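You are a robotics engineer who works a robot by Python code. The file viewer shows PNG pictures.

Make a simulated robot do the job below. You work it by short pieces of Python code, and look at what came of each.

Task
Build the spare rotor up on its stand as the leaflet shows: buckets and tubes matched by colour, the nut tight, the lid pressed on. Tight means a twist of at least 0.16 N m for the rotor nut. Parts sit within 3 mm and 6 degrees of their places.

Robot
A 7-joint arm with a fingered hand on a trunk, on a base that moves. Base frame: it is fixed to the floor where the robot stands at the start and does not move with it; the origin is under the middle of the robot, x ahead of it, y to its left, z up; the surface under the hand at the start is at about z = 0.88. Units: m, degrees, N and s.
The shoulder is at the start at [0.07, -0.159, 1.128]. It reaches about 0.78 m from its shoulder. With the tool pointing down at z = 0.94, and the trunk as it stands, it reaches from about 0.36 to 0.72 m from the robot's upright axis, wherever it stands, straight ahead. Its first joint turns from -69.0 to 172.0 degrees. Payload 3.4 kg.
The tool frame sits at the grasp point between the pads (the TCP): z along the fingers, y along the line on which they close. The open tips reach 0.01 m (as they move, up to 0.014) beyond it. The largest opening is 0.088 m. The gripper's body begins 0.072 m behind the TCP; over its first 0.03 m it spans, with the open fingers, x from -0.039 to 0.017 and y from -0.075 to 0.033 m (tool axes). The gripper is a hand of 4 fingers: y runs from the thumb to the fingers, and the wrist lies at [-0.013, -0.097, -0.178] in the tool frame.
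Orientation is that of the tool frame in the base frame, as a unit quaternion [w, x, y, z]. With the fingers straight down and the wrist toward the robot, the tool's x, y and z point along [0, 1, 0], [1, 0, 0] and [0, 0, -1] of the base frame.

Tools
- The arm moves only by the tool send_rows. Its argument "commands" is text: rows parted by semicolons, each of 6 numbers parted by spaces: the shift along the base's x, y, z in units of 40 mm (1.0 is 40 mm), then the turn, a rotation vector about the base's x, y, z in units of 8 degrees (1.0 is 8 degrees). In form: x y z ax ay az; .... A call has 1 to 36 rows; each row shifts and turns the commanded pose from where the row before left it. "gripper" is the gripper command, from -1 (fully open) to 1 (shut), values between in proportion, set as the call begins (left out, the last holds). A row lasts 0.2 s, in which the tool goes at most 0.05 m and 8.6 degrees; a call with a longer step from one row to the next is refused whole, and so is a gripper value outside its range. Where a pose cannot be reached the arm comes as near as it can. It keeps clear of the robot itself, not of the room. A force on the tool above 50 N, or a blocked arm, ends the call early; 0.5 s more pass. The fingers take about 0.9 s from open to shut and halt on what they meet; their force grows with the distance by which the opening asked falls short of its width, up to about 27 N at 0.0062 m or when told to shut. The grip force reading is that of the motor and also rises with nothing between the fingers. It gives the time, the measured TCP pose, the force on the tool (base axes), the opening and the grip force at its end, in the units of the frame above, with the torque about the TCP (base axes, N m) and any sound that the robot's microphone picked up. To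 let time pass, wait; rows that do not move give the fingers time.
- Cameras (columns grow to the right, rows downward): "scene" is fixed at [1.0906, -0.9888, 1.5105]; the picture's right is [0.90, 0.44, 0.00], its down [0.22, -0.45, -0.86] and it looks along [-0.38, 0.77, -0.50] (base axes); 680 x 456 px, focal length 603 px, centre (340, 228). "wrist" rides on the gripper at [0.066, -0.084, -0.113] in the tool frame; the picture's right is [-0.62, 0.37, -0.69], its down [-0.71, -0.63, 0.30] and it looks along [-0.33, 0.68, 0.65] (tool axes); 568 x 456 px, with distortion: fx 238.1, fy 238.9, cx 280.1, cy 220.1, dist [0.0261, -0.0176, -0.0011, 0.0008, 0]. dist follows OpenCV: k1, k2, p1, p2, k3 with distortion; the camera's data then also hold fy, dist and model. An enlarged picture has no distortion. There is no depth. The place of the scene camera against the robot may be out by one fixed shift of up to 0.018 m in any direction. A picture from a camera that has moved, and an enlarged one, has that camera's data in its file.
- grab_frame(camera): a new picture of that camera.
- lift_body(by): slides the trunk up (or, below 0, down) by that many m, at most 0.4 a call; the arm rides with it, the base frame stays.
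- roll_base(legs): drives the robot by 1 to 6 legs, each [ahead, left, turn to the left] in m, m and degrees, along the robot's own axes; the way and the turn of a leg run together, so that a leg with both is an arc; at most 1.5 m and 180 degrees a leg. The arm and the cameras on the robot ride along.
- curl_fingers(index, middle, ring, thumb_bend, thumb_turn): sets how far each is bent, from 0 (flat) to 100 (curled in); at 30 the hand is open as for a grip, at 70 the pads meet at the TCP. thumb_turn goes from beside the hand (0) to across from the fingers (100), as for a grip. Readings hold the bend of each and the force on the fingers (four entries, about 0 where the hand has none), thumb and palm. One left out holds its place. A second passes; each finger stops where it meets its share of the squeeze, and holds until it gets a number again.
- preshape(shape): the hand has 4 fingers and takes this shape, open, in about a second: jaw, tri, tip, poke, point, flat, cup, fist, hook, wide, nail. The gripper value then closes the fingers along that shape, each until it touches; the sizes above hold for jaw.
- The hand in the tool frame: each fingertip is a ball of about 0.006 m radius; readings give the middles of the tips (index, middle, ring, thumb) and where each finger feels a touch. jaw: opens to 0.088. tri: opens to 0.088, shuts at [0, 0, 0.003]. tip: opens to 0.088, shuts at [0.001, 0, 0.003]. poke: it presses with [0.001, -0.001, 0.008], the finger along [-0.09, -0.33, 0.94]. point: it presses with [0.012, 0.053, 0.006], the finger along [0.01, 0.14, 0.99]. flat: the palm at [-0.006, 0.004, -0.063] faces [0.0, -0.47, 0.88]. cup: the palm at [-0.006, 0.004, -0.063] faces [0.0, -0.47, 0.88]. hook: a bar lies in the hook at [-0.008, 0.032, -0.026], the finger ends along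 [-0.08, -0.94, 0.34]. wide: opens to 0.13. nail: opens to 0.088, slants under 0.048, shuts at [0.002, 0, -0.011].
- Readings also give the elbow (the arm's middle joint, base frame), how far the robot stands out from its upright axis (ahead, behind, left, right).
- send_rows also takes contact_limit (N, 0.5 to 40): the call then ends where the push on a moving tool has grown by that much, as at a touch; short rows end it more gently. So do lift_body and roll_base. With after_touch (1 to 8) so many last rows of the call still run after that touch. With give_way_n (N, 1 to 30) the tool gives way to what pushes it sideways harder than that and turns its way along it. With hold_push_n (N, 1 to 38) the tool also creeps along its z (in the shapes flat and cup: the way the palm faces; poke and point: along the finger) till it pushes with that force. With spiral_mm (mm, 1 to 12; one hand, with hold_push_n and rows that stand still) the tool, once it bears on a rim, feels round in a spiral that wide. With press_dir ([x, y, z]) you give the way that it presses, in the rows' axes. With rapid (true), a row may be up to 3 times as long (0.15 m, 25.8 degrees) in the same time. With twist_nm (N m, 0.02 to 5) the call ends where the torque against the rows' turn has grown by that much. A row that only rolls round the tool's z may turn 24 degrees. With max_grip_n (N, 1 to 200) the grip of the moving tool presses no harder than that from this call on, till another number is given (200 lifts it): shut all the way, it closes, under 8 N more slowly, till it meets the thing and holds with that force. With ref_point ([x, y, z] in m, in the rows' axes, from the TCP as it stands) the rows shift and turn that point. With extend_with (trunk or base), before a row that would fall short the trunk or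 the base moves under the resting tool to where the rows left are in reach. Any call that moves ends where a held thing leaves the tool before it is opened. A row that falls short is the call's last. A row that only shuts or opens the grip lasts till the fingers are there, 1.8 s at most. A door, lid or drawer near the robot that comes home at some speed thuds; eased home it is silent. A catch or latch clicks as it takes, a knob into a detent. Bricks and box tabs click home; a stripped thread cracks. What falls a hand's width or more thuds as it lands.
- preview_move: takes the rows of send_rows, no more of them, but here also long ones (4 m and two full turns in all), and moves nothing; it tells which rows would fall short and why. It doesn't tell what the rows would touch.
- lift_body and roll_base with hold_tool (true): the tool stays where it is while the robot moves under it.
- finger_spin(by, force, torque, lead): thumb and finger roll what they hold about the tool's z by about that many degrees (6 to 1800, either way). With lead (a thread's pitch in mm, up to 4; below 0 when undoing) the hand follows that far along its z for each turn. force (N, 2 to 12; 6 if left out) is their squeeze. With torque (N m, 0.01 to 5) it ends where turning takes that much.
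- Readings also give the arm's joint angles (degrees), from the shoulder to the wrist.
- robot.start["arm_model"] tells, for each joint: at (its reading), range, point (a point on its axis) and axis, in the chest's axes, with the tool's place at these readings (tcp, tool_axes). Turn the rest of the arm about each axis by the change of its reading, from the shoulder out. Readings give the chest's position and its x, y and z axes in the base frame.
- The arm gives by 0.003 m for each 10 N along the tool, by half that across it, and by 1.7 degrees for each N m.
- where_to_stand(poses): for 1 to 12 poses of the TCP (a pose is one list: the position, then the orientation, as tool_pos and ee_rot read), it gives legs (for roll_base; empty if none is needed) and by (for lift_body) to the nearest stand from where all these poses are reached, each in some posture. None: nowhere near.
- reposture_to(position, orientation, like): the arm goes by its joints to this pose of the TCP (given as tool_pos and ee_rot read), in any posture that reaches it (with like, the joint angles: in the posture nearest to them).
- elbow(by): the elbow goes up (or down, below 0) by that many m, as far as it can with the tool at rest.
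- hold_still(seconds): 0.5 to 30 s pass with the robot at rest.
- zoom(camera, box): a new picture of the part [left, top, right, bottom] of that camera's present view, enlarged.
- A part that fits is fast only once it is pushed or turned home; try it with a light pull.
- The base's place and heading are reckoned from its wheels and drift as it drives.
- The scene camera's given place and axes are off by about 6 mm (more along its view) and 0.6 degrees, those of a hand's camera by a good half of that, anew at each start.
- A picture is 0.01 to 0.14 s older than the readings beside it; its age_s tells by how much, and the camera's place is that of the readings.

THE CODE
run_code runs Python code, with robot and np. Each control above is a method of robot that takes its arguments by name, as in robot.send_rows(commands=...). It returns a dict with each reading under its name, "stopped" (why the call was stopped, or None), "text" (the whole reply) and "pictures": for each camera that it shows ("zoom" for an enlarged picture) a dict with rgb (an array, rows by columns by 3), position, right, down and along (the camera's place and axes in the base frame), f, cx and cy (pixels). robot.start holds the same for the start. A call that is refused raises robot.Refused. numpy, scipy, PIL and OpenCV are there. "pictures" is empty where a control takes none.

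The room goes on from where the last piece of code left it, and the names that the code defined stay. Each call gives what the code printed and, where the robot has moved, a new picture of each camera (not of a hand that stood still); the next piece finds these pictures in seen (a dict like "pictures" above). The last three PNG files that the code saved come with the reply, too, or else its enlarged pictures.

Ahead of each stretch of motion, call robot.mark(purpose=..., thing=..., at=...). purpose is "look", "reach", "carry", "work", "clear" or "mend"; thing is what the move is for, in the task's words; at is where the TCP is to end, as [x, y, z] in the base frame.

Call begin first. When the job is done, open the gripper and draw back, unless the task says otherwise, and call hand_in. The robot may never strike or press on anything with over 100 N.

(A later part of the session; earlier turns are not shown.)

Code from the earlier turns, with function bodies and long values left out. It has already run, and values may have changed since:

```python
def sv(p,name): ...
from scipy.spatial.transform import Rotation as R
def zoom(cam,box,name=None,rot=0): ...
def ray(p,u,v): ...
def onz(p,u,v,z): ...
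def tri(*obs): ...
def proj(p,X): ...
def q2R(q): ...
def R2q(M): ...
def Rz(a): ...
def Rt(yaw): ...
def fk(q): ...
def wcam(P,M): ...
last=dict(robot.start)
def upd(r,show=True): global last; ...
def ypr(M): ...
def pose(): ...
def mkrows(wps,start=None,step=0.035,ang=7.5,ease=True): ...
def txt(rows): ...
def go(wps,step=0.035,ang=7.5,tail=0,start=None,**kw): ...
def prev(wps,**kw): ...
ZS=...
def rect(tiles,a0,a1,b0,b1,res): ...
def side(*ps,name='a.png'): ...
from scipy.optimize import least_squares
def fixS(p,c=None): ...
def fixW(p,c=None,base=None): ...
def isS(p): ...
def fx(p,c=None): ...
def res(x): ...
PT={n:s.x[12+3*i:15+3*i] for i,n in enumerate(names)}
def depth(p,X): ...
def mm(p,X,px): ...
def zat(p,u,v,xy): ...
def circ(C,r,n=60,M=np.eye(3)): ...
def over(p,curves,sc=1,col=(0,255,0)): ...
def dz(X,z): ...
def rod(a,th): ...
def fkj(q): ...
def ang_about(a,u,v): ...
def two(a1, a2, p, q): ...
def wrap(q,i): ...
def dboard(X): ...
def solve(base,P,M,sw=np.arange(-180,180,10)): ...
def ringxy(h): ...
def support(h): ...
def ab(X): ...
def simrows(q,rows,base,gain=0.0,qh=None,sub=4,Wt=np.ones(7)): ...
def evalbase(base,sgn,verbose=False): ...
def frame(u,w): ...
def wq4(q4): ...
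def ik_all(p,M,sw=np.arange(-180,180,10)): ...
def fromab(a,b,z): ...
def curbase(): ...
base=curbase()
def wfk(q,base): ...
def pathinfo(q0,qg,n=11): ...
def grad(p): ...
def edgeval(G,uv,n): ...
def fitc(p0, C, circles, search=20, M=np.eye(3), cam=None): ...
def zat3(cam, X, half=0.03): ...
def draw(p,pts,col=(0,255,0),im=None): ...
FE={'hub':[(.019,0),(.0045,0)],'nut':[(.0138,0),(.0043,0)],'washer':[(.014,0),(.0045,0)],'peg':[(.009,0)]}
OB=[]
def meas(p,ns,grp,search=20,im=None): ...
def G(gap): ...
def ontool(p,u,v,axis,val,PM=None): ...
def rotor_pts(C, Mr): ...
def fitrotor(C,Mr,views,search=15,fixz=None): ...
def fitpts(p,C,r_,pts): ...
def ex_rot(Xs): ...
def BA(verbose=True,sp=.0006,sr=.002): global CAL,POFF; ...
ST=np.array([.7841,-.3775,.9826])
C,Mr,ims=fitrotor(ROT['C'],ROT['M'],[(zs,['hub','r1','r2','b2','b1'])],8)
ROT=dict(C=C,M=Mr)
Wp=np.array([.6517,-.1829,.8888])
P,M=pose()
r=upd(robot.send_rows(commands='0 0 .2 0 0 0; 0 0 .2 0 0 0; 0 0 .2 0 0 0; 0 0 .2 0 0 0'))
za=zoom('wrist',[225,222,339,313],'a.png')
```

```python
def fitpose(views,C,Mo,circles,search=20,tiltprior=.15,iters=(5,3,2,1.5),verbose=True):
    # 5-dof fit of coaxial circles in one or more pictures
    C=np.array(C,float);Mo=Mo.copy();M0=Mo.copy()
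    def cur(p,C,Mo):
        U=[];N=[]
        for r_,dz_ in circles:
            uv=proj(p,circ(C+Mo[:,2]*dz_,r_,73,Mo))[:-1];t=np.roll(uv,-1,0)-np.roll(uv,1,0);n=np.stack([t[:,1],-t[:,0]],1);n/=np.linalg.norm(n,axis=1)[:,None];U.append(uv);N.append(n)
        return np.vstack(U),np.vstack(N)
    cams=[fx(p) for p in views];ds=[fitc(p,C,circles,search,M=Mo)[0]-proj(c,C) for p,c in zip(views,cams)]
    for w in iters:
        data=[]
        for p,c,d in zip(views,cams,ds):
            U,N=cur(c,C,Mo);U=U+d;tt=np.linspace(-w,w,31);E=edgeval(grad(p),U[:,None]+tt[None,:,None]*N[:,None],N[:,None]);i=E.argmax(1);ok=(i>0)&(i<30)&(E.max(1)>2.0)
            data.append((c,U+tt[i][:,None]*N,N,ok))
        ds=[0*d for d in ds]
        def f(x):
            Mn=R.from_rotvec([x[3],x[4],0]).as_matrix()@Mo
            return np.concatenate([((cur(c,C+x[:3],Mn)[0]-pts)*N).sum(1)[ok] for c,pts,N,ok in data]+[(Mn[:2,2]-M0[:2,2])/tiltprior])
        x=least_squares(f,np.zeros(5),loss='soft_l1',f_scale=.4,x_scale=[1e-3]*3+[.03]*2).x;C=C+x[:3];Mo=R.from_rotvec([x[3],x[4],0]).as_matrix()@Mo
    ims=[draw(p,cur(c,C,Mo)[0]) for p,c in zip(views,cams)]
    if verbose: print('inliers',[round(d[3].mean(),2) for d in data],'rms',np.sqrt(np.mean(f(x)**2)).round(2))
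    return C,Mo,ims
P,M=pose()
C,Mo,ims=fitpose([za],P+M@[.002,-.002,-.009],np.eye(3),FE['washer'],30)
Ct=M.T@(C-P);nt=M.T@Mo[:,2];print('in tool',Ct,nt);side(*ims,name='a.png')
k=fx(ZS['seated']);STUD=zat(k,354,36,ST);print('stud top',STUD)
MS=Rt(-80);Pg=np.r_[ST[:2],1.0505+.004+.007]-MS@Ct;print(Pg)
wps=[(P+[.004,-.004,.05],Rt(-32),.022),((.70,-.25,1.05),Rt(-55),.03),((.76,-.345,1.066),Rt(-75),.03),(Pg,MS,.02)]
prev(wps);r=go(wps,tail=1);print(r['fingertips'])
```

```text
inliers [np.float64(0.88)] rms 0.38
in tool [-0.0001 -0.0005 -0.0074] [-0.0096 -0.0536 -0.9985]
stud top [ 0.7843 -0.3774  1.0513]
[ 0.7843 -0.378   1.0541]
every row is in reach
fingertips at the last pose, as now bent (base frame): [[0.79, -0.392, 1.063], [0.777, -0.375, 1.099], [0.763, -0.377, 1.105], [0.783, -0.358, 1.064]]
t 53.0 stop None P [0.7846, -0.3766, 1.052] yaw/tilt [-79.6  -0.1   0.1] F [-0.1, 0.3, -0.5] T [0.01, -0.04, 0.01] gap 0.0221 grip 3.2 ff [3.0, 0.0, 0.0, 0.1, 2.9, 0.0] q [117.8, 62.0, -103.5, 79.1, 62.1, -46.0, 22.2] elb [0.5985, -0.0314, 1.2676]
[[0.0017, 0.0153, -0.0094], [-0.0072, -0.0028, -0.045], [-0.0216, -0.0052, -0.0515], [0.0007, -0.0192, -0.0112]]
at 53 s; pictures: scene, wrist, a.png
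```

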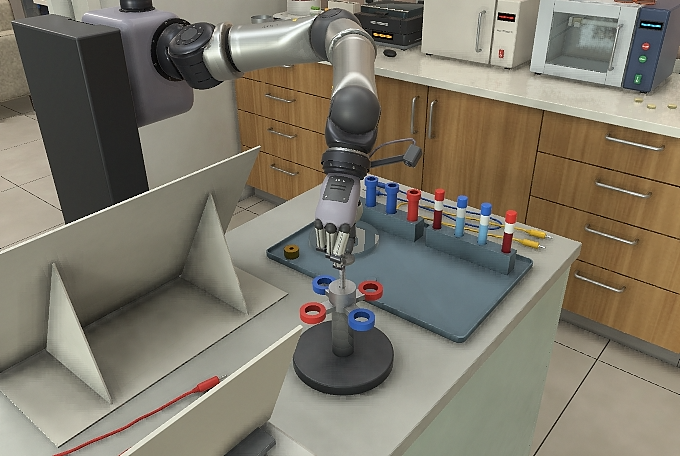

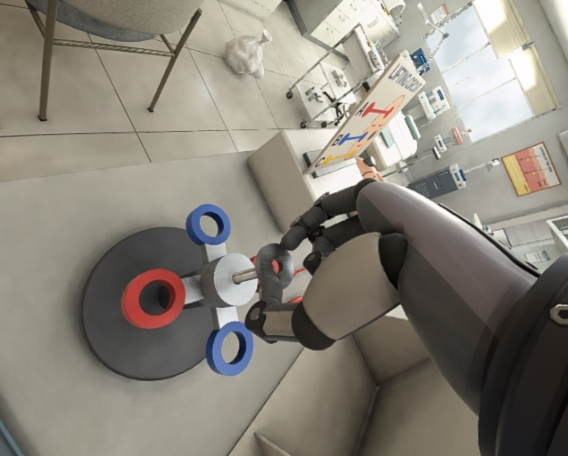

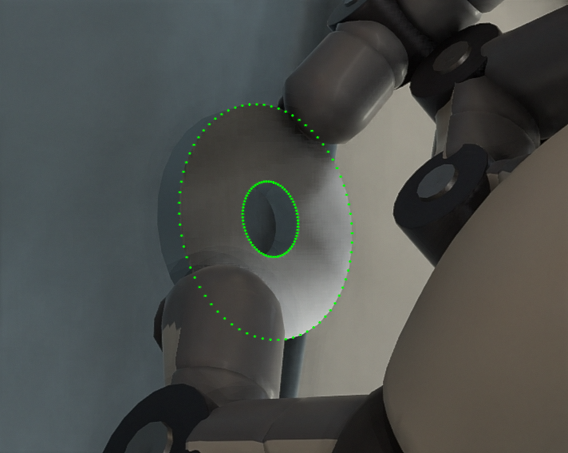

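```python
_fx0=fx
def fx(p,c=None):
    if c is None and '_cam' in p: return p['_cam']
    return _fx0(p,c)
def reloc(items,others=(),search=20,sp=.0015,sr=.003):
    # items: (picture, 3D point, circles); shifts the hand camera to fit the known things
    obs=[];ims={}
    for p,X,ci in items:
        p.pop('_cam',None);uv,s,ok,cv=fitc(p,X,ci,search);obs.append((fx(p),X,uv));ims[id(p)]=draw(p,cv,im=ims.get(id(p)));print((uv-proj(fx(p),X)).round(1),round(s,3),round(ok,2),end=' | ')
    P,M=pose()
    def mv(c,x):
        c=dict(c);Q=R.from_rotvec(x[3:]).as_matrix();c['position']=P+Q@(c['position']-P)+x[:3]
        for k_ in('right','down','along'): c[k_]=Q@c[k_]
        return c
    f=lambda x:np.r_[np.concatenate([(proj(mv(c,x),X)-uv)/.4 for c,X,uv in obs]),x[:3]/sp,x[3:]/sr]
    s=least_squares(f,np.zeros(6),x_scale=1e-3,loss='soft_l1',f_scale=2);print('\nshift mm',(s.x[:3]*1e3).round(2),'deg',np.degrees(s.x[3:]).round(2),'res px',(s.fun[:-6]*.4).round(1))
    for p in [i[0] for i in items]+list(others):
        p.pop('_cam',None);p['_cam']=mv(fx(p),s.x)
    return P+s.x[:3],R.from_rotvec(s.x[3:]).as_matrix()@M,list(ims.values())
RP=rotor_pts(ROT['C'],ROT['M'])
zr=zoom('wrist',[105,195,300,385]);za=zoom('wrist',[215,222,329,313]);zs=zoom('scene',[283,232,397,308])
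Pt,Mt_,ims=reloc([(zr,RP[n],FE[n]) for n in('hub','r1','b1','b2')],[za])
C,Mo,im2=fitpose([za],Pt+Mt_@Ct,R.align_vectors([Mt_@nt],[[0,0,1]])[0].as_matrix(),FE['washer'],15)
print('washer',C,Mo[:,2],'in tool',Mt_.T@(C-Pt),'off stud',(C-Mo[:,2]*.003-STUD))
side(ims[0],im2[0],name='a.png')
side(over(fx(zs),[circ(C,.014,M=Mo),circ(C-Mo[:,2]*.004,.014,M=Mo),circ(STUD,.003)],2),name='b.png')
side(over(fx(za),[circ(STUD,.003),circ(dz(STUD,1.03),.004),circ(dz(STUD,1.013),.004)],2),name='c.png')
```

```text
[-1.   1.5] 1.001 0.88 | [-1.   2.2] 0.998 0.97 | [-0.9  1.6] 0.995 0.97 | [-1.4  1.6] 0.994 0.98 | 
shift mm [ 0.24 -0.31  0.46] deg [-0.06 -0.01 -0.09] res px [-0.1  0.1 -0.1 -0.1  0.1 -0.   0.2  0. ]
inliers [np.float64(0.86)] rms 0.4
washer [ 0.7857 -0.3751  1.0594] [-0.0129  0.0201  0.9997] in tool [ 0.0012 -0.0016 -0.007 ] off stud [0.0014 0.0022 0.0052]
at 53 s; pictures: a.png, b.png, c.png
```

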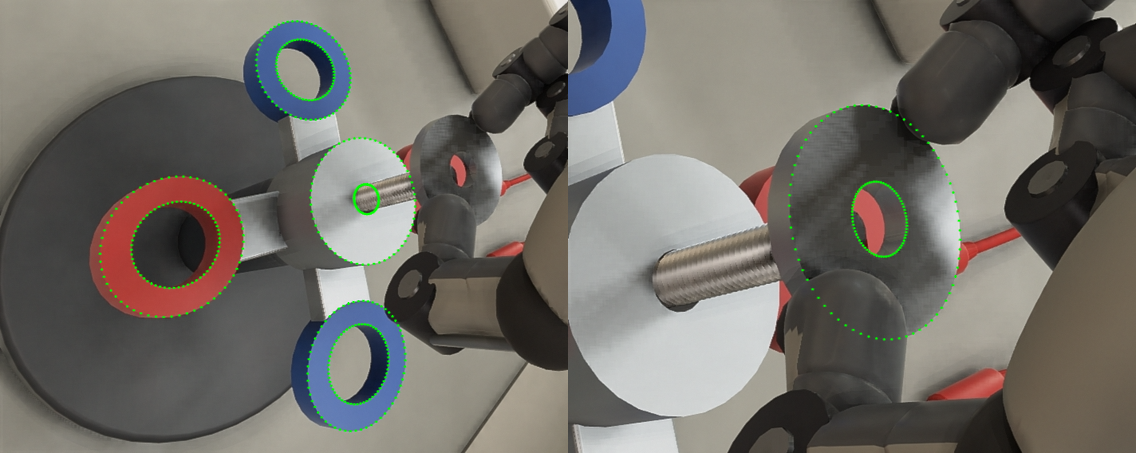

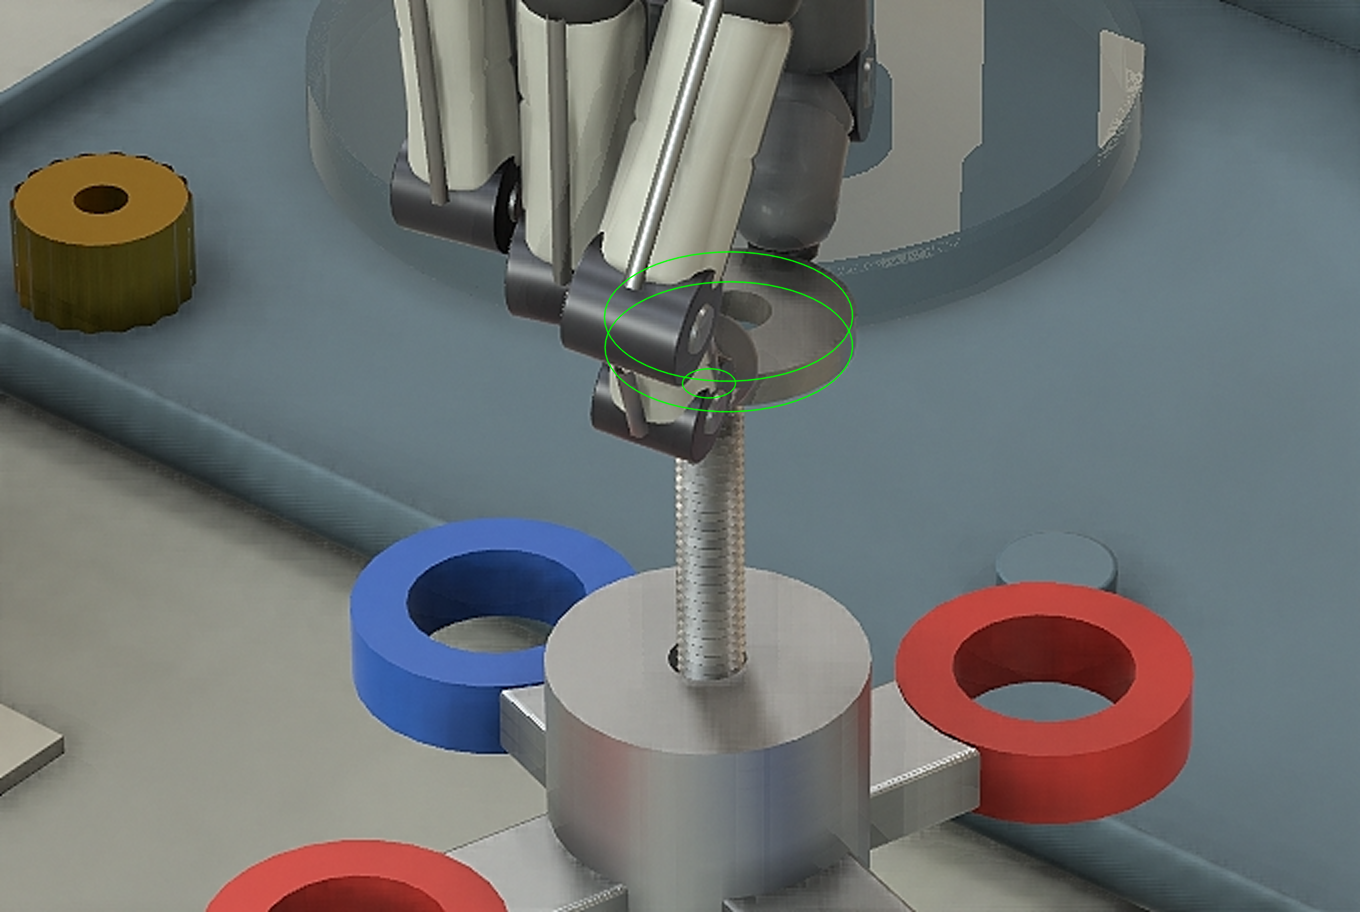

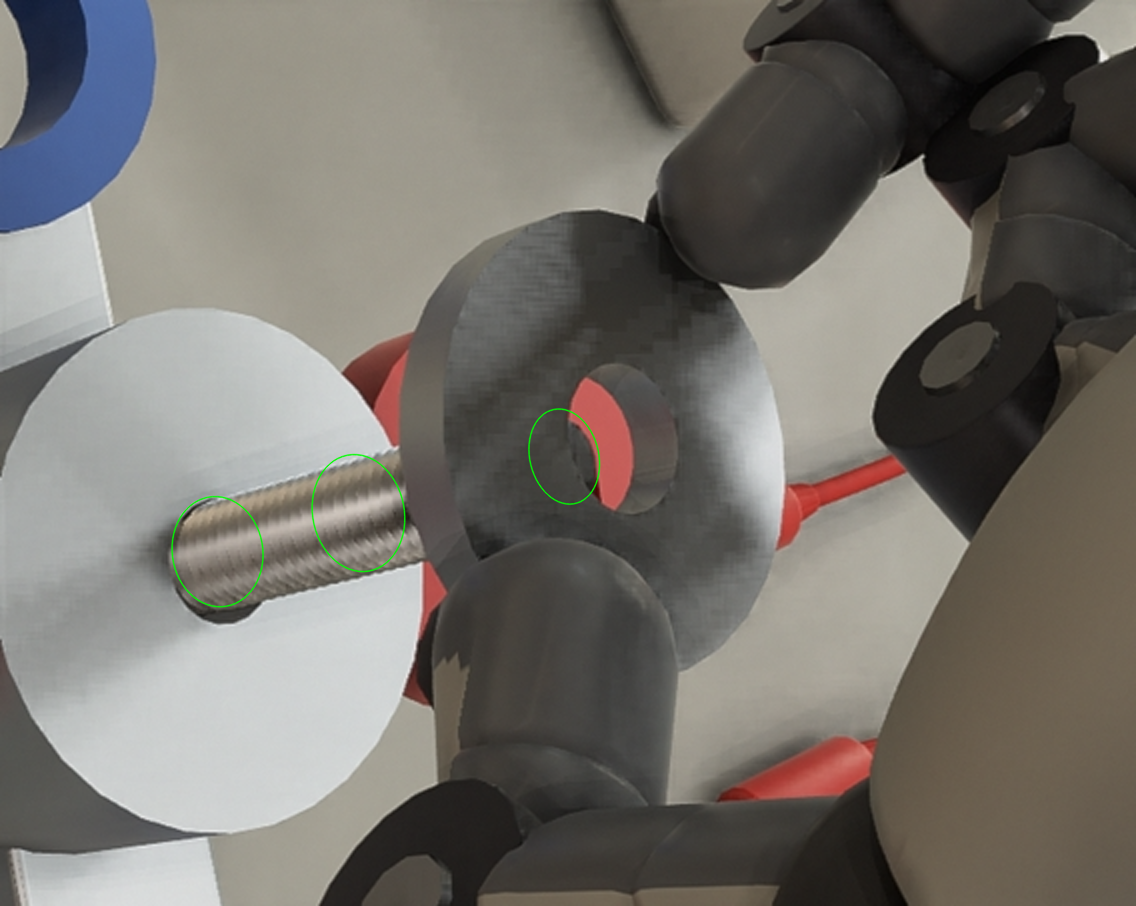

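```python
C,Mo,im2=fitpose([za,zs],C+[0,.0004,.0005],Mo,[(.014,0),(.0045,0),(.014,-.004)],5)
off=C-Mo[:,2]*.003-STUD;print('washer',C,Mo[:,2],'in tool',Mt_.T@(C-Pt),'off stud',off)
side(*im2,name='a.png')
def rel(steps,**kw):
    # steps: list of (shift, rows) or (shift, rows, rotvec in degrees)
    rows=[]
    for s_ in steps:
        rv=np.array(s_[2],float) if len(s_)>2 else np.zeros(3)
        rows+=[np.r_[np.array(s_[0],float)/.04,rv/8]/s_[1]]*s_[1]
    return upd(robot.send_rows(commands=txt(rows),**kw))
if np.abs(off[:2]).max()<.004:
    r=rel([((-off[0],-off[1],-.001),2),((0,0,0),1),((0,0,-.016),6)],contact_limit=2);print(r['fingertips'])
    zoom('wrist',[215,222,329,313],'b.png');zoom('scene',[283,232,397,308],'c.png')
```

```text
inliers [np.float64(0.72), np.float64(0.55)] rms 0.52
washer [ 0.7859 -0.3747  1.0599] [-0.02    0.0177  0.9996] in tool [ 0.0014 -0.0019 -0.0074] off stud [0.0016 0.0026 0.0056]
t 55.0 stop stopped in row 7: the force on the tool changed by as much as was asked; the commanded pose now lies on the row's line, as far along as the tool got P [0.7829, -0.3789, 1.0461] yaw/tilt [-79.6  -0.1  -0. ] F [0.2, -0.2, -0.5] T [-0.02, 0.02, 0.0] gap 0.0221 grip 2.9 ff [2.8, 0.0, 0.0, 0.0, 3.3, 0.0] q [118.1, 62.6, -102.9, 79.4, 62.3, -44.9, 21.7] elb [0.6017, -0.036, 1.2694]
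[[0.0017, 0.0153, -0.0094], [-0.0072, -0.0028, -0.045], [-0.0216, -0.0052, -0.0515], [0.0007, -0.0192, -0.0112]]
at 55 s; pictures: scene, wrist, a.png, b.png, c.png
```

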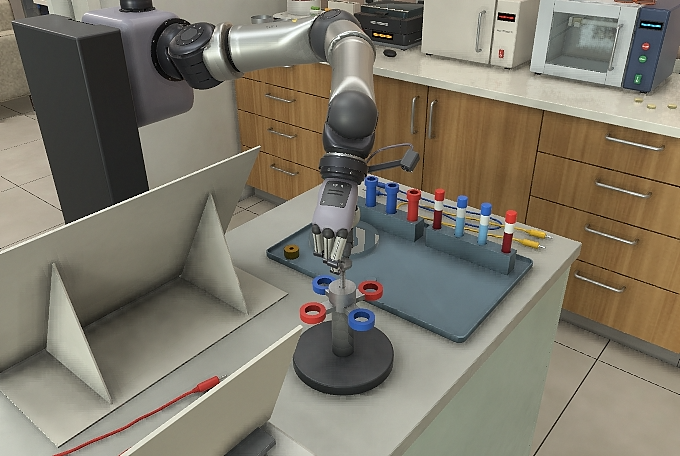

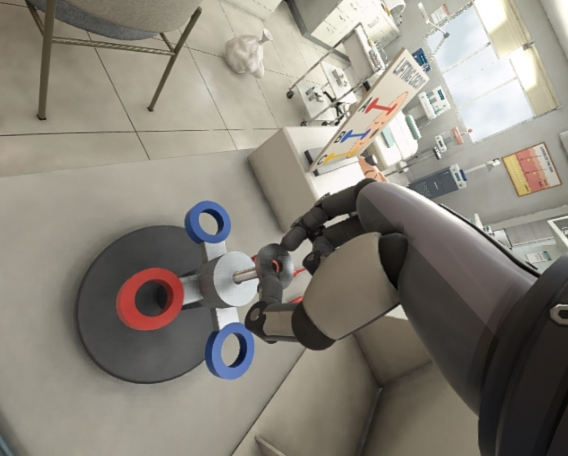

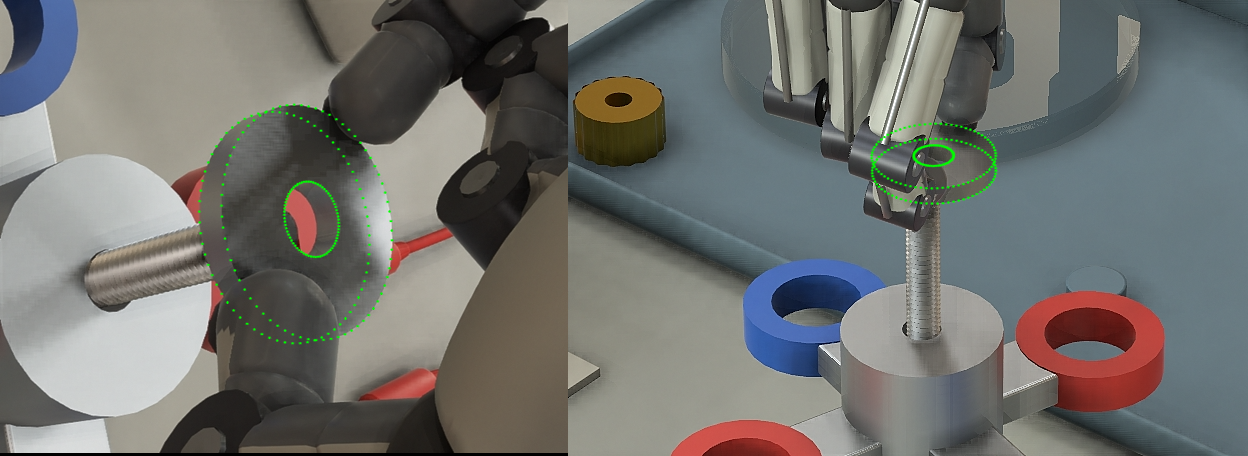

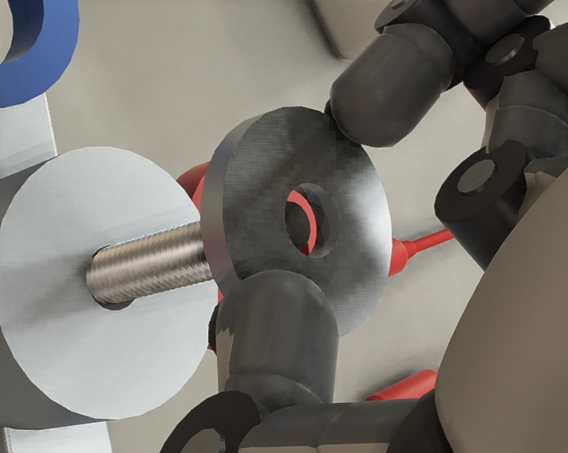

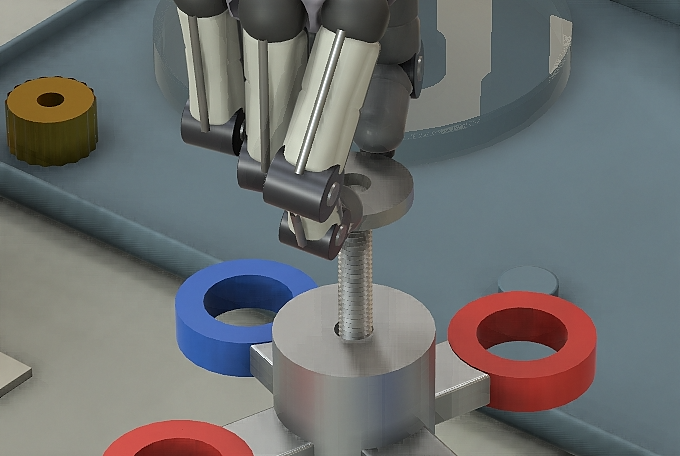

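```python
Ct=Mt_.T@(C-Pt);nt=Mt_.T@Mo[:,2]
def held(circles,Ct,nt,sbox=[283,232,397,308],wbox=[215,222,329,313],refs=('hub','r1','b1','b2'),rbox=[100,190,300,390],search=8):
    zr=zoom('wrist',rbox);za=zoom('wrist',wbox);zs=zoom('scene',sbox)
    Pt,Mt_,ims=reloc([(zr,RP[n],FE[n]) for n in refs],[za])
    C,Mo,im2=fitpose([za,zs],Pt+Mt_@Ct,R.align_vectors([Mt_@nt],[[0,0,1]])[0].as_matrix(),circles,search)
    return C,Mo,Pt,Mt_,im2+ims,za,zs
C,Mo,Pt,Mt_,ims,za,zs=held([(.014,0),(.0045,0),(.014,-.004)],Ct,nt)
print('washer',C,Mo[:,2],'in tool',Mt_.T@(C-Pt),'off stud',C-Mo[:,2]*.004-STUD)
side(*ims[:2],name='a.png')
side(over(fx(za),[circ(STUD,.003),circ(dz(STUD,1.03),.004),circ(dz(STUD,1.013),.004),circ(C-Mo[:,2]*.004,.0045,M=Mo)],2),name='b.png')
```

```text
[-1.8 -2.7] 0.998 0.86 | [-2.1 -2.8] 0.998 0.97 | [-1.8 -2.2] 0.997 0.93 | [-1.8 -2.3] 0.996 0.98 | 
shift mm [-0.99  0.08  0.01] deg [-0.05 -0.01 -0.01] res px [-0.   0.2 -0.1 -0.   0.1 -0.1  0.1  0. ]
inliers [np.float64(0.71), np.float64(0.55)] rms 0.54
washer [ 0.7837 -0.3779  1.0537] [-0.0192  0.0104  0.9998] in tool [ 0.0019 -0.0005 -0.0076] off stud [-0.0006 -0.0006 -0.0016]
at 55 s; pictures: a.png, b.png
```

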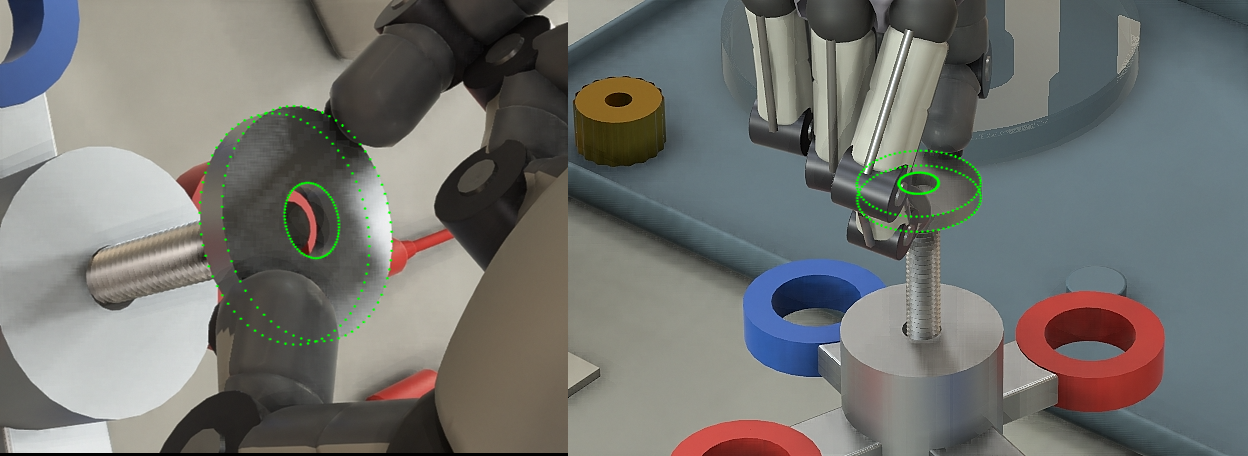

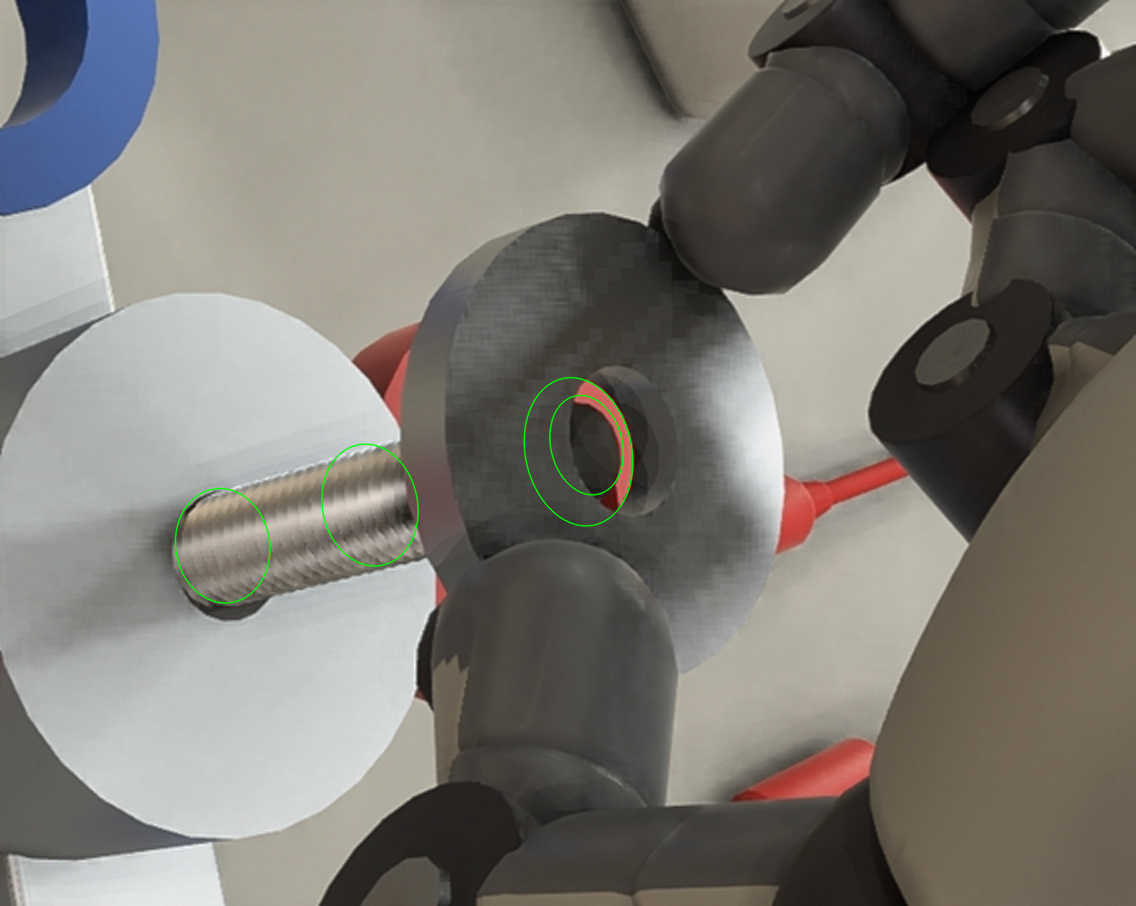

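```python
r=rel([((.0006,.0008,0),1),((0,0,0),1),((0,0,-.011),5)],contact_limit=3);print(r['fingertips'])
zoom('wrist',[215,222,329,313],'b.png');zoom('scene',[283,232,397,308],'c.png')
```

```text
t 56.7 stop None P [0.7838, -0.3793, 1.0356] yaw/tilt [-79.6  -0.1  -0. ] F [-0.3, 0.7, 0.2] T [-0.01, 0.02, 0.02] gap 0.0221 grip 3.3 ff [3.1, 0.0, 0.0, 0.0, 3.4, 0.1] q [117.6, 63.0, -101.0, 79.1, 61.7, -43.5, 22.5] elb [0.6024, -0.0388, 1.2662]
[[0.0017, 0.0153, -0.0094], [-0.0072, -0.0028, -0.045], [-0.0216, -0.0052, -0.0515], [0.0007, -0.0192, -0.0112]]
at 57 s; pictures: scene, wrist, b.png, c.png
```

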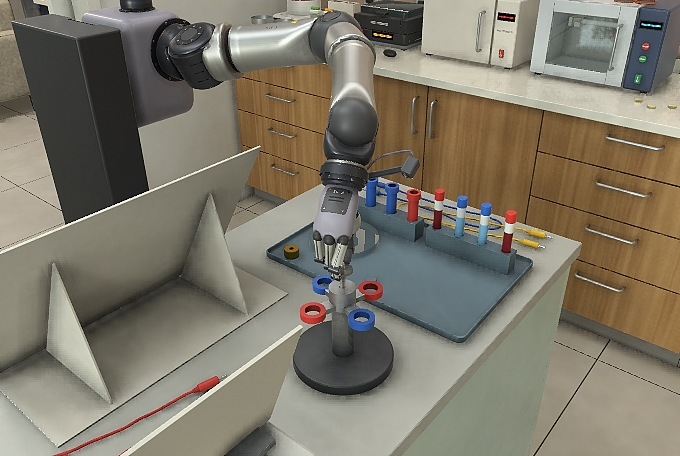

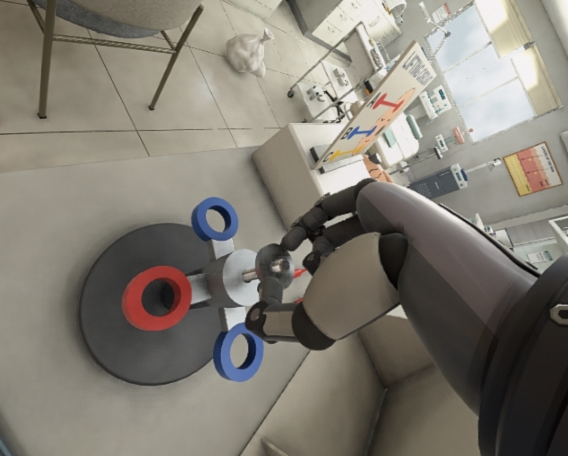

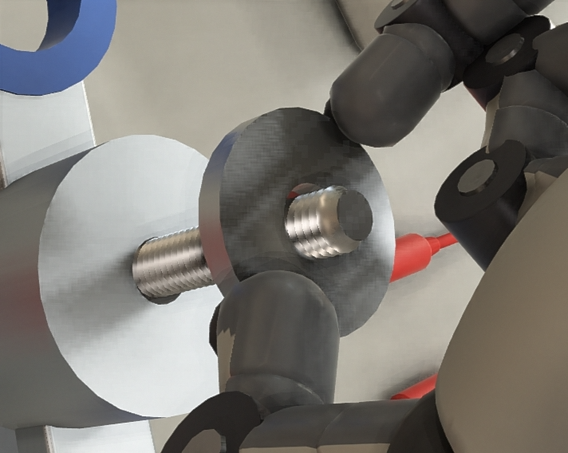

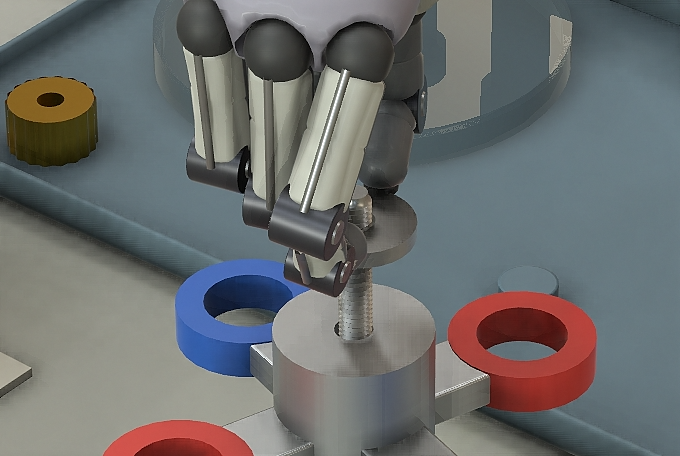

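```python
zq=zoom('wrist',[215,222,329,313]);print('middle DIP',ontool(zq,476,176,0,-.0005),ontool(zq,476,176,0,-.002))
P,M=pose()
robot.mark(purpose='clear',thing='washer',at=[float(P[0]),float(P[1]),1.07])
upd(robot.send_rows(commands='0 0 0 0 0 0',gripper=G(.04)))
Np=np.array([.5692,-.1688,.9009])
robot.mark(purpose='reach',thing='nut',at=[float(Np[0]),float(Np[1]),.899])
wps=[(P+[0,0,.03],M,.018),((.75,-.31,1.075),Rt(-83)),((.64,-.19,1.02),Rt(-88)),((Np[0],Np[1],.935),Rt(-88),.028)]
for w in wps[1:]: print([(s_,round(mg),round(cl,3)) for s_,q,mg,cl,E in solve(base,w[0],w[1],sw=[-80,-60,-45]) if q[5]<0 and q[1]<90])
prev(wps);r=go(wps)
r=upd(robot.preshape(shape='tip'));print(r['fingertips'])
zoom('scene',[283,258,397,334],'a.png')
```

```text
middle DIP [-0.0005  0.0011 -0.0308] [-0.002  0.003 -0.029]
t 57.9 stop None P [0.7837, -0.3795, 1.0357] yaw/tilt [-79.6  -0.1  -0. ] F [-0.1, 0.5, -0.3] T [0.02, -0.01, -0.04] gap 0.0398 grip 0.1 ff [0.0, 0.0, 0.1, 0.0, 0.0, 0.0] q [117.6, 63.0, -101.0, 79.1, 61.7, -43.5, 22.5] elb [0.6024, -0.0388, 1.2662]
[(-80, 47, np.float64(0.107)), (-60, 42, np.float64(0.107)), (-45, 27, np.float64(0.107))]
[(-80, 15, np.float64(0.088)), (-60, 15, np.float64(0.088)), (-45, 15, np.float64(0.088))]
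[(-80, 4, np.float64(0.088)), (-60, 4, np.float64(0.088)), (-45, 4, np.float64(0.088))]
every row is in reach
fingertips at the last pose, as now bent (base frame): [[0.571, -0.194, 0.945], [0.562, -0.165, 0.975], [0.548, -0.163, 0.982], [0.57, -0.141, 0.947]]
t 61.1 stop None P [0.5692, -0.1664, 0.9357] yaw/tilt [-88.2  -0.    0.2] F [0.1, 0.2, 0.4] T [0.0, 0.02, 0.02] gap 0.0398 grip 0.1 ff [0.0, 0.0, 0.0, 0.0, 0.1, 0.0] q [110.0, 16.0, -62.9, 141.0, 86.5, -18.8, 24.0] elb [0.4775, 0.155, 1.2877]
t 62.0 stop None P [0.5693, -0.1663, 0.9358] yaw/tilt [-88.2  -0.    0.2] F [0.3, -0.4, 0.8] T [0.03, -0.03, -0.01] gap 0.0866 grip 0.0 ff [0.0, 0.0, 0.0, 0.0, 0.0, 0.1] q [110.0, 16.0, -63.0, 141.0, 86.3, -18.9, 24.1] elb [0.4775, 0.155, 1.2877]
[[0.0007, 0.0497, 0.0024], [-0.0067, -0.0028, -0.0397], [-0.0212, -0.006, -0.0467], [0.0011, -0.0491, 0.0026]]
at 62 s; pictures: scene, wrist, a.png
```

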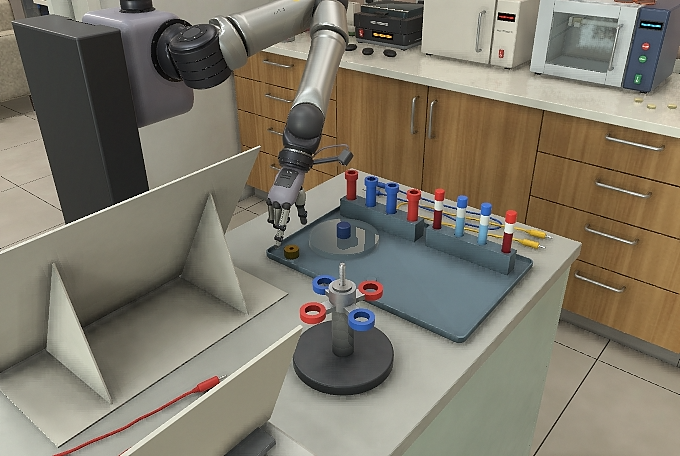

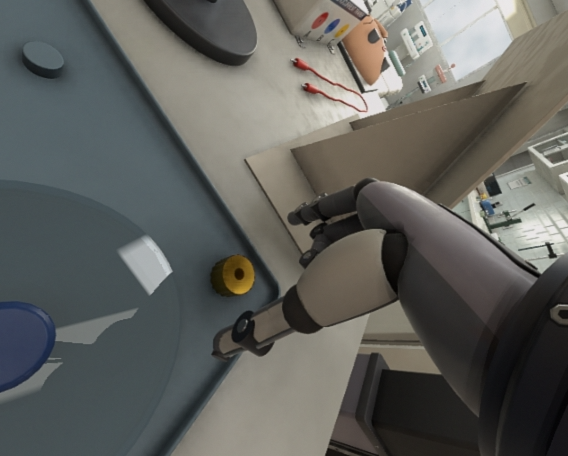

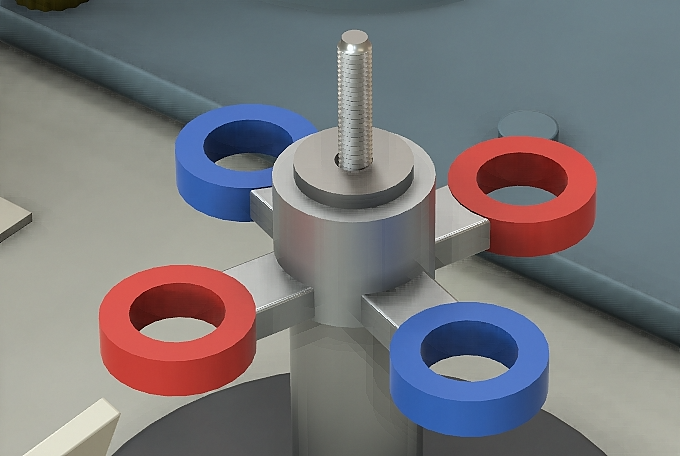

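```python
za=zoom('wrist',[180,230,294,321]);i1=meas(za,['nut'],'W',25);Nw=onz(fx(za),*OB[-1][2],PT['nut'][2]);print(Nw,PT['nut'])
MN=Rt(-88);Pg=np.r_[Nw[:2],.8985]-MN@[.001,.001,0]
P,M=pose()
rows=mkrows([(dz(Pg,.918),MN)],step=.005)+mkrows([(Pg,MN)],start=(dz(Pg,.918),MN),step=.005,ease=False)
r=upd(robot.send_rows(commands=txt(rows),gripper=G(.036),contact_limit=4));print(Pg,r['fingertips'])
zoom('wrist',[215,215,340,335],'b.png');zoom('scene',[240,205,354,281],'c.png')
```

```text
nut W [294.6 218.9] [0.4 1. ] 1.002 0.97
[ 0.5695 -0.1686  0.9009] [ 0.5697 -0.1686  0.9009]
t 64.2 stop None P [0.5699, -0.1684, 0.8999] yaw/tilt [-88.2  -0.2  -0.3] F [-0.2, 0.3, 0.9] T [-0.03, -0.01, -0.02] gap 0.0367 grip 0.1 ff [1.0, 0.1, 0.0, 0.0, 0.0, 0.1] q [106.8, 21.6, -55.6, 136.8, 96.8, -14.6, 17.5] elb [0.5008, 0.1448, 1.2676]
[ 0.5685 -0.1676  0.8985] [[0.0004, 0.0222, 0.0033], [-0.0073, -0.0029, -0.0394], [-0.0215, -0.0059, -0.0455], [0.0007, -0.0247, 0.0028]]
at 64 s; pictures: scene, wrist, b.png, c.png
```

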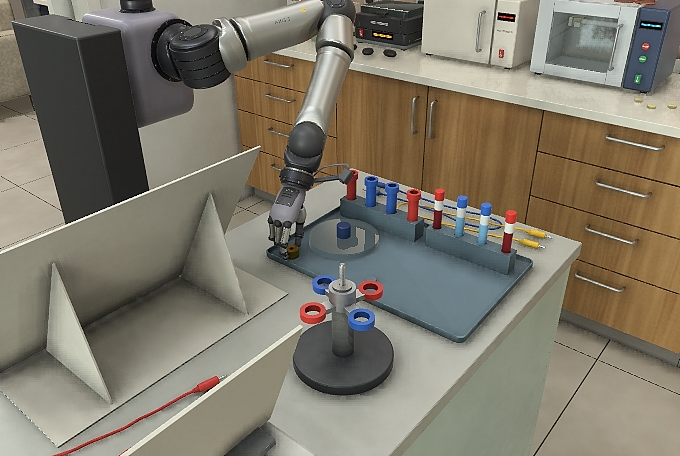

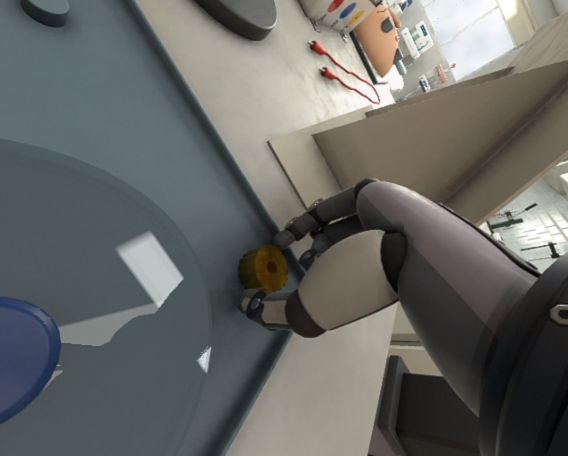

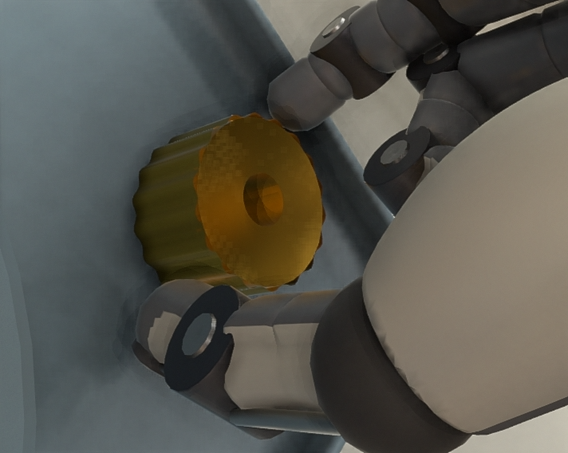

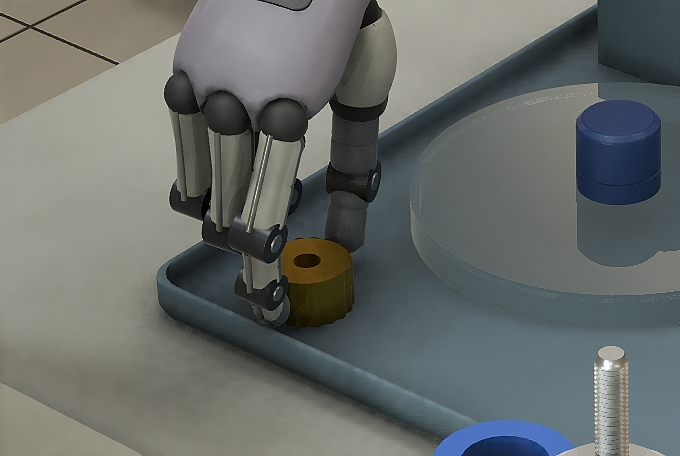

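```python
r=upd(robot.send_rows(commands='0 0 0 0 0 0',gripper=1,max_grip_n=9));print(r['fingertips'])
P,M=pose();za=zoom('wrist',[215,215,340,335])
C,Mo,ims=fitpose([za],P+M@[.001,-.001,-.0015],np.eye(3),FE['nut'],20,tiltprior=.02);Ct=M.T@(C-P);nt=M.T@Mo[:,2];print('in tool',Ct,nt,C);side(*ims,name='a.png')
if last['finger_gap']>.018 and abs(Ct[0])<.004:
    MS=Rt(-70);Pg=np.r_[STUD[:2],STUD[2]+.016+.007]-MS@Ct;print(Pg)
    robot.mark(purpose='carry',thing='nut',at=[float(Pg[0]),float(Pg[1]),1.06])
    wps=[(P+[.003,0,.03],M,.018),((.635,-.19,1.01),Rt(-85),.03),((.745,-.32,1.085),Rt(-75),.03),(Pg,MS,.02)]
    prev(wps);r=go(wps,tail=1);print(r['fingertips'])
```

```text
t 65.5 stop None P [0.5688, -0.1702, 0.8983] yaw/tilt [-88.3  -0.3  -0.3] F [0.1, 0.0, 0.1] T [-0.03, 0.0, 0.0] gap 0.0287 grip 8.7 ff [6.2, 0.0, 0.1, 0.1, 6.4, 0.0] q [106.7, 21.6, -55.4, 136.8, 97.1, -14.5, 17.4] elb [0.5008, 0.1448, 1.2676]
[[-0.0004, 0.0183, 0.0029], [-0.007, -0.002, -0.0425], [-0.0209, -0.0065, -0.049], [0.0, -0.0193, 0.0018]]
inliers [np.float64(0.83)] rms 0.56
in tool [-0.0003 -0.0004 -0.0013] [-0.0072 -0.0026 -1.    ] [ 0.5685 -0.1698  0.8996]
[ 0.7848 -0.3777  1.0729]
every row is in reach
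fingertips at the last pose, as now bent (base frame): [[0.791, -0.394, 1.069], [0.778, -0.377, 1.115], [0.763, -0.379, 1.121], [0.779, -0.359, 1.071]]
t 69.6 stop None P [0.7852, -0.3769, 1.0721] yaw/tilt [-69.9   0.3   0.1] F [0.6, -0.3, -1.0] T [0.02, -0.01, 0.01] gap 0.0254 grip 9.1 ff [7.4, 0.0, 0.0, 0.0, 7.4, 0.0] q [128.4, 59.6, -110.7, 82.1, 65.8, -43.1, 6.5] elb [0.5921, -0.0368, 1.2961]
[[0.0007, 0.0164, 0.0029], [-0.0066, -0.0022, -0.0492], [-0.0206, -0.0033, -0.0552], [0.0006, -0.0177, 0.0023]]
at 70 s; pictures: scene, wrist, a.png
```

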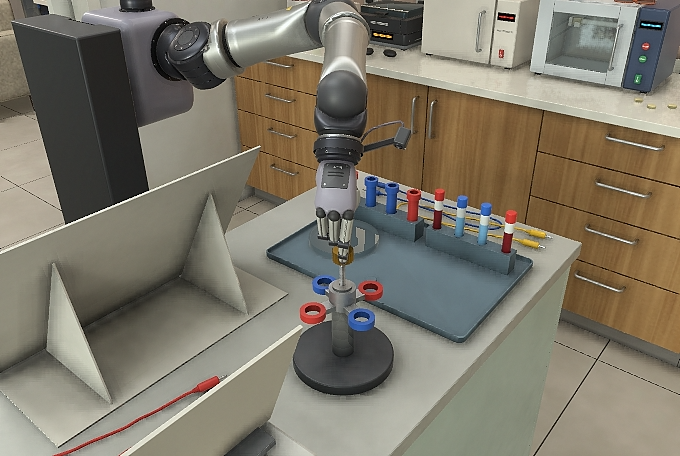

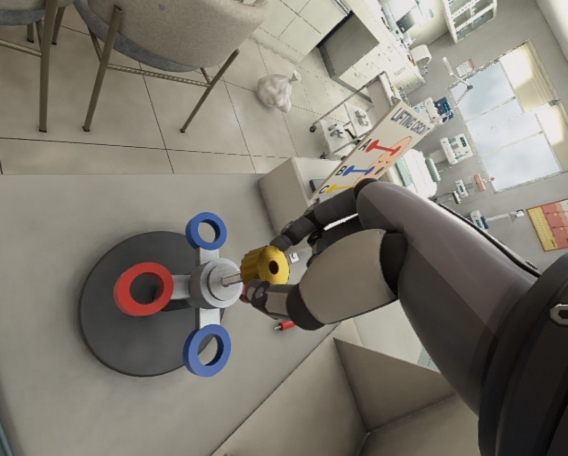

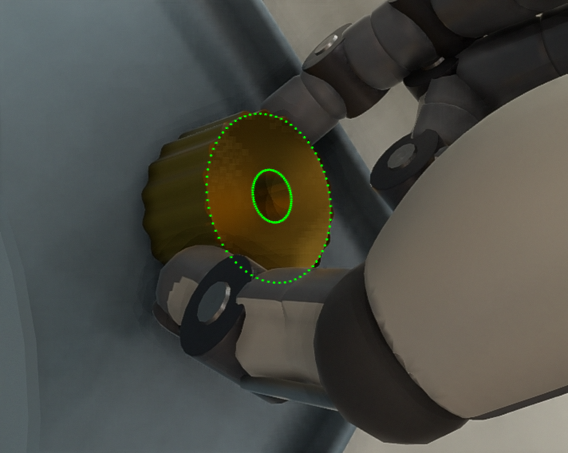

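```python
NUTC=[(.0138,0),(.0043,0)]
C,Mo,Pt,Mt_,ims,za,zs=held(NUTC,Ct,nt,sbox=[283,220,397,296],refs=('r1','b1','b2'),rbox=[95,195,290,390],search=12)
print('nut',C,Mo[:,2],'in tool',Mt_.T@(C-Pt),'bottom off stud',C-Mo[:,2]*.016-STUD)
side(*ims[:2],name='a.png')
cu=[circ(C,.0138,M=Mo),circ(C-Mo[:,2]*.016,.0145,M=Mo),circ(STUD,.003),circ(dz(STUD,1.03),.004)]
side(over(fx(za),cu,2),name='b.png');side(over(fx(zs),cu,2),name='c.png')
```

```text
[ 0.3 -1. ] 0.997 0.94 | [ 0.4 -0.2] 0.996 0.99 | [ 0.3 -0.8] 0.995 0.98 | 
shift mm [-0.22  0.01 -0.57] deg [-0.03 -0.01  0.03] res px [-0.1  0.1 -0.  -0.1  0.1  0. ]
inliers [np.float64(0.84), np.float64(0.34)] rms 0.62
nut [ 0.7845 -0.377   1.0736] [-0.031  -0.0291  0.9991] in tool [-0.0005 -0.0001 -0.0021] bottom off stud [0.0006 0.0009 0.0064]
at 70 s; pictures: a.png, b.png, c.png
```

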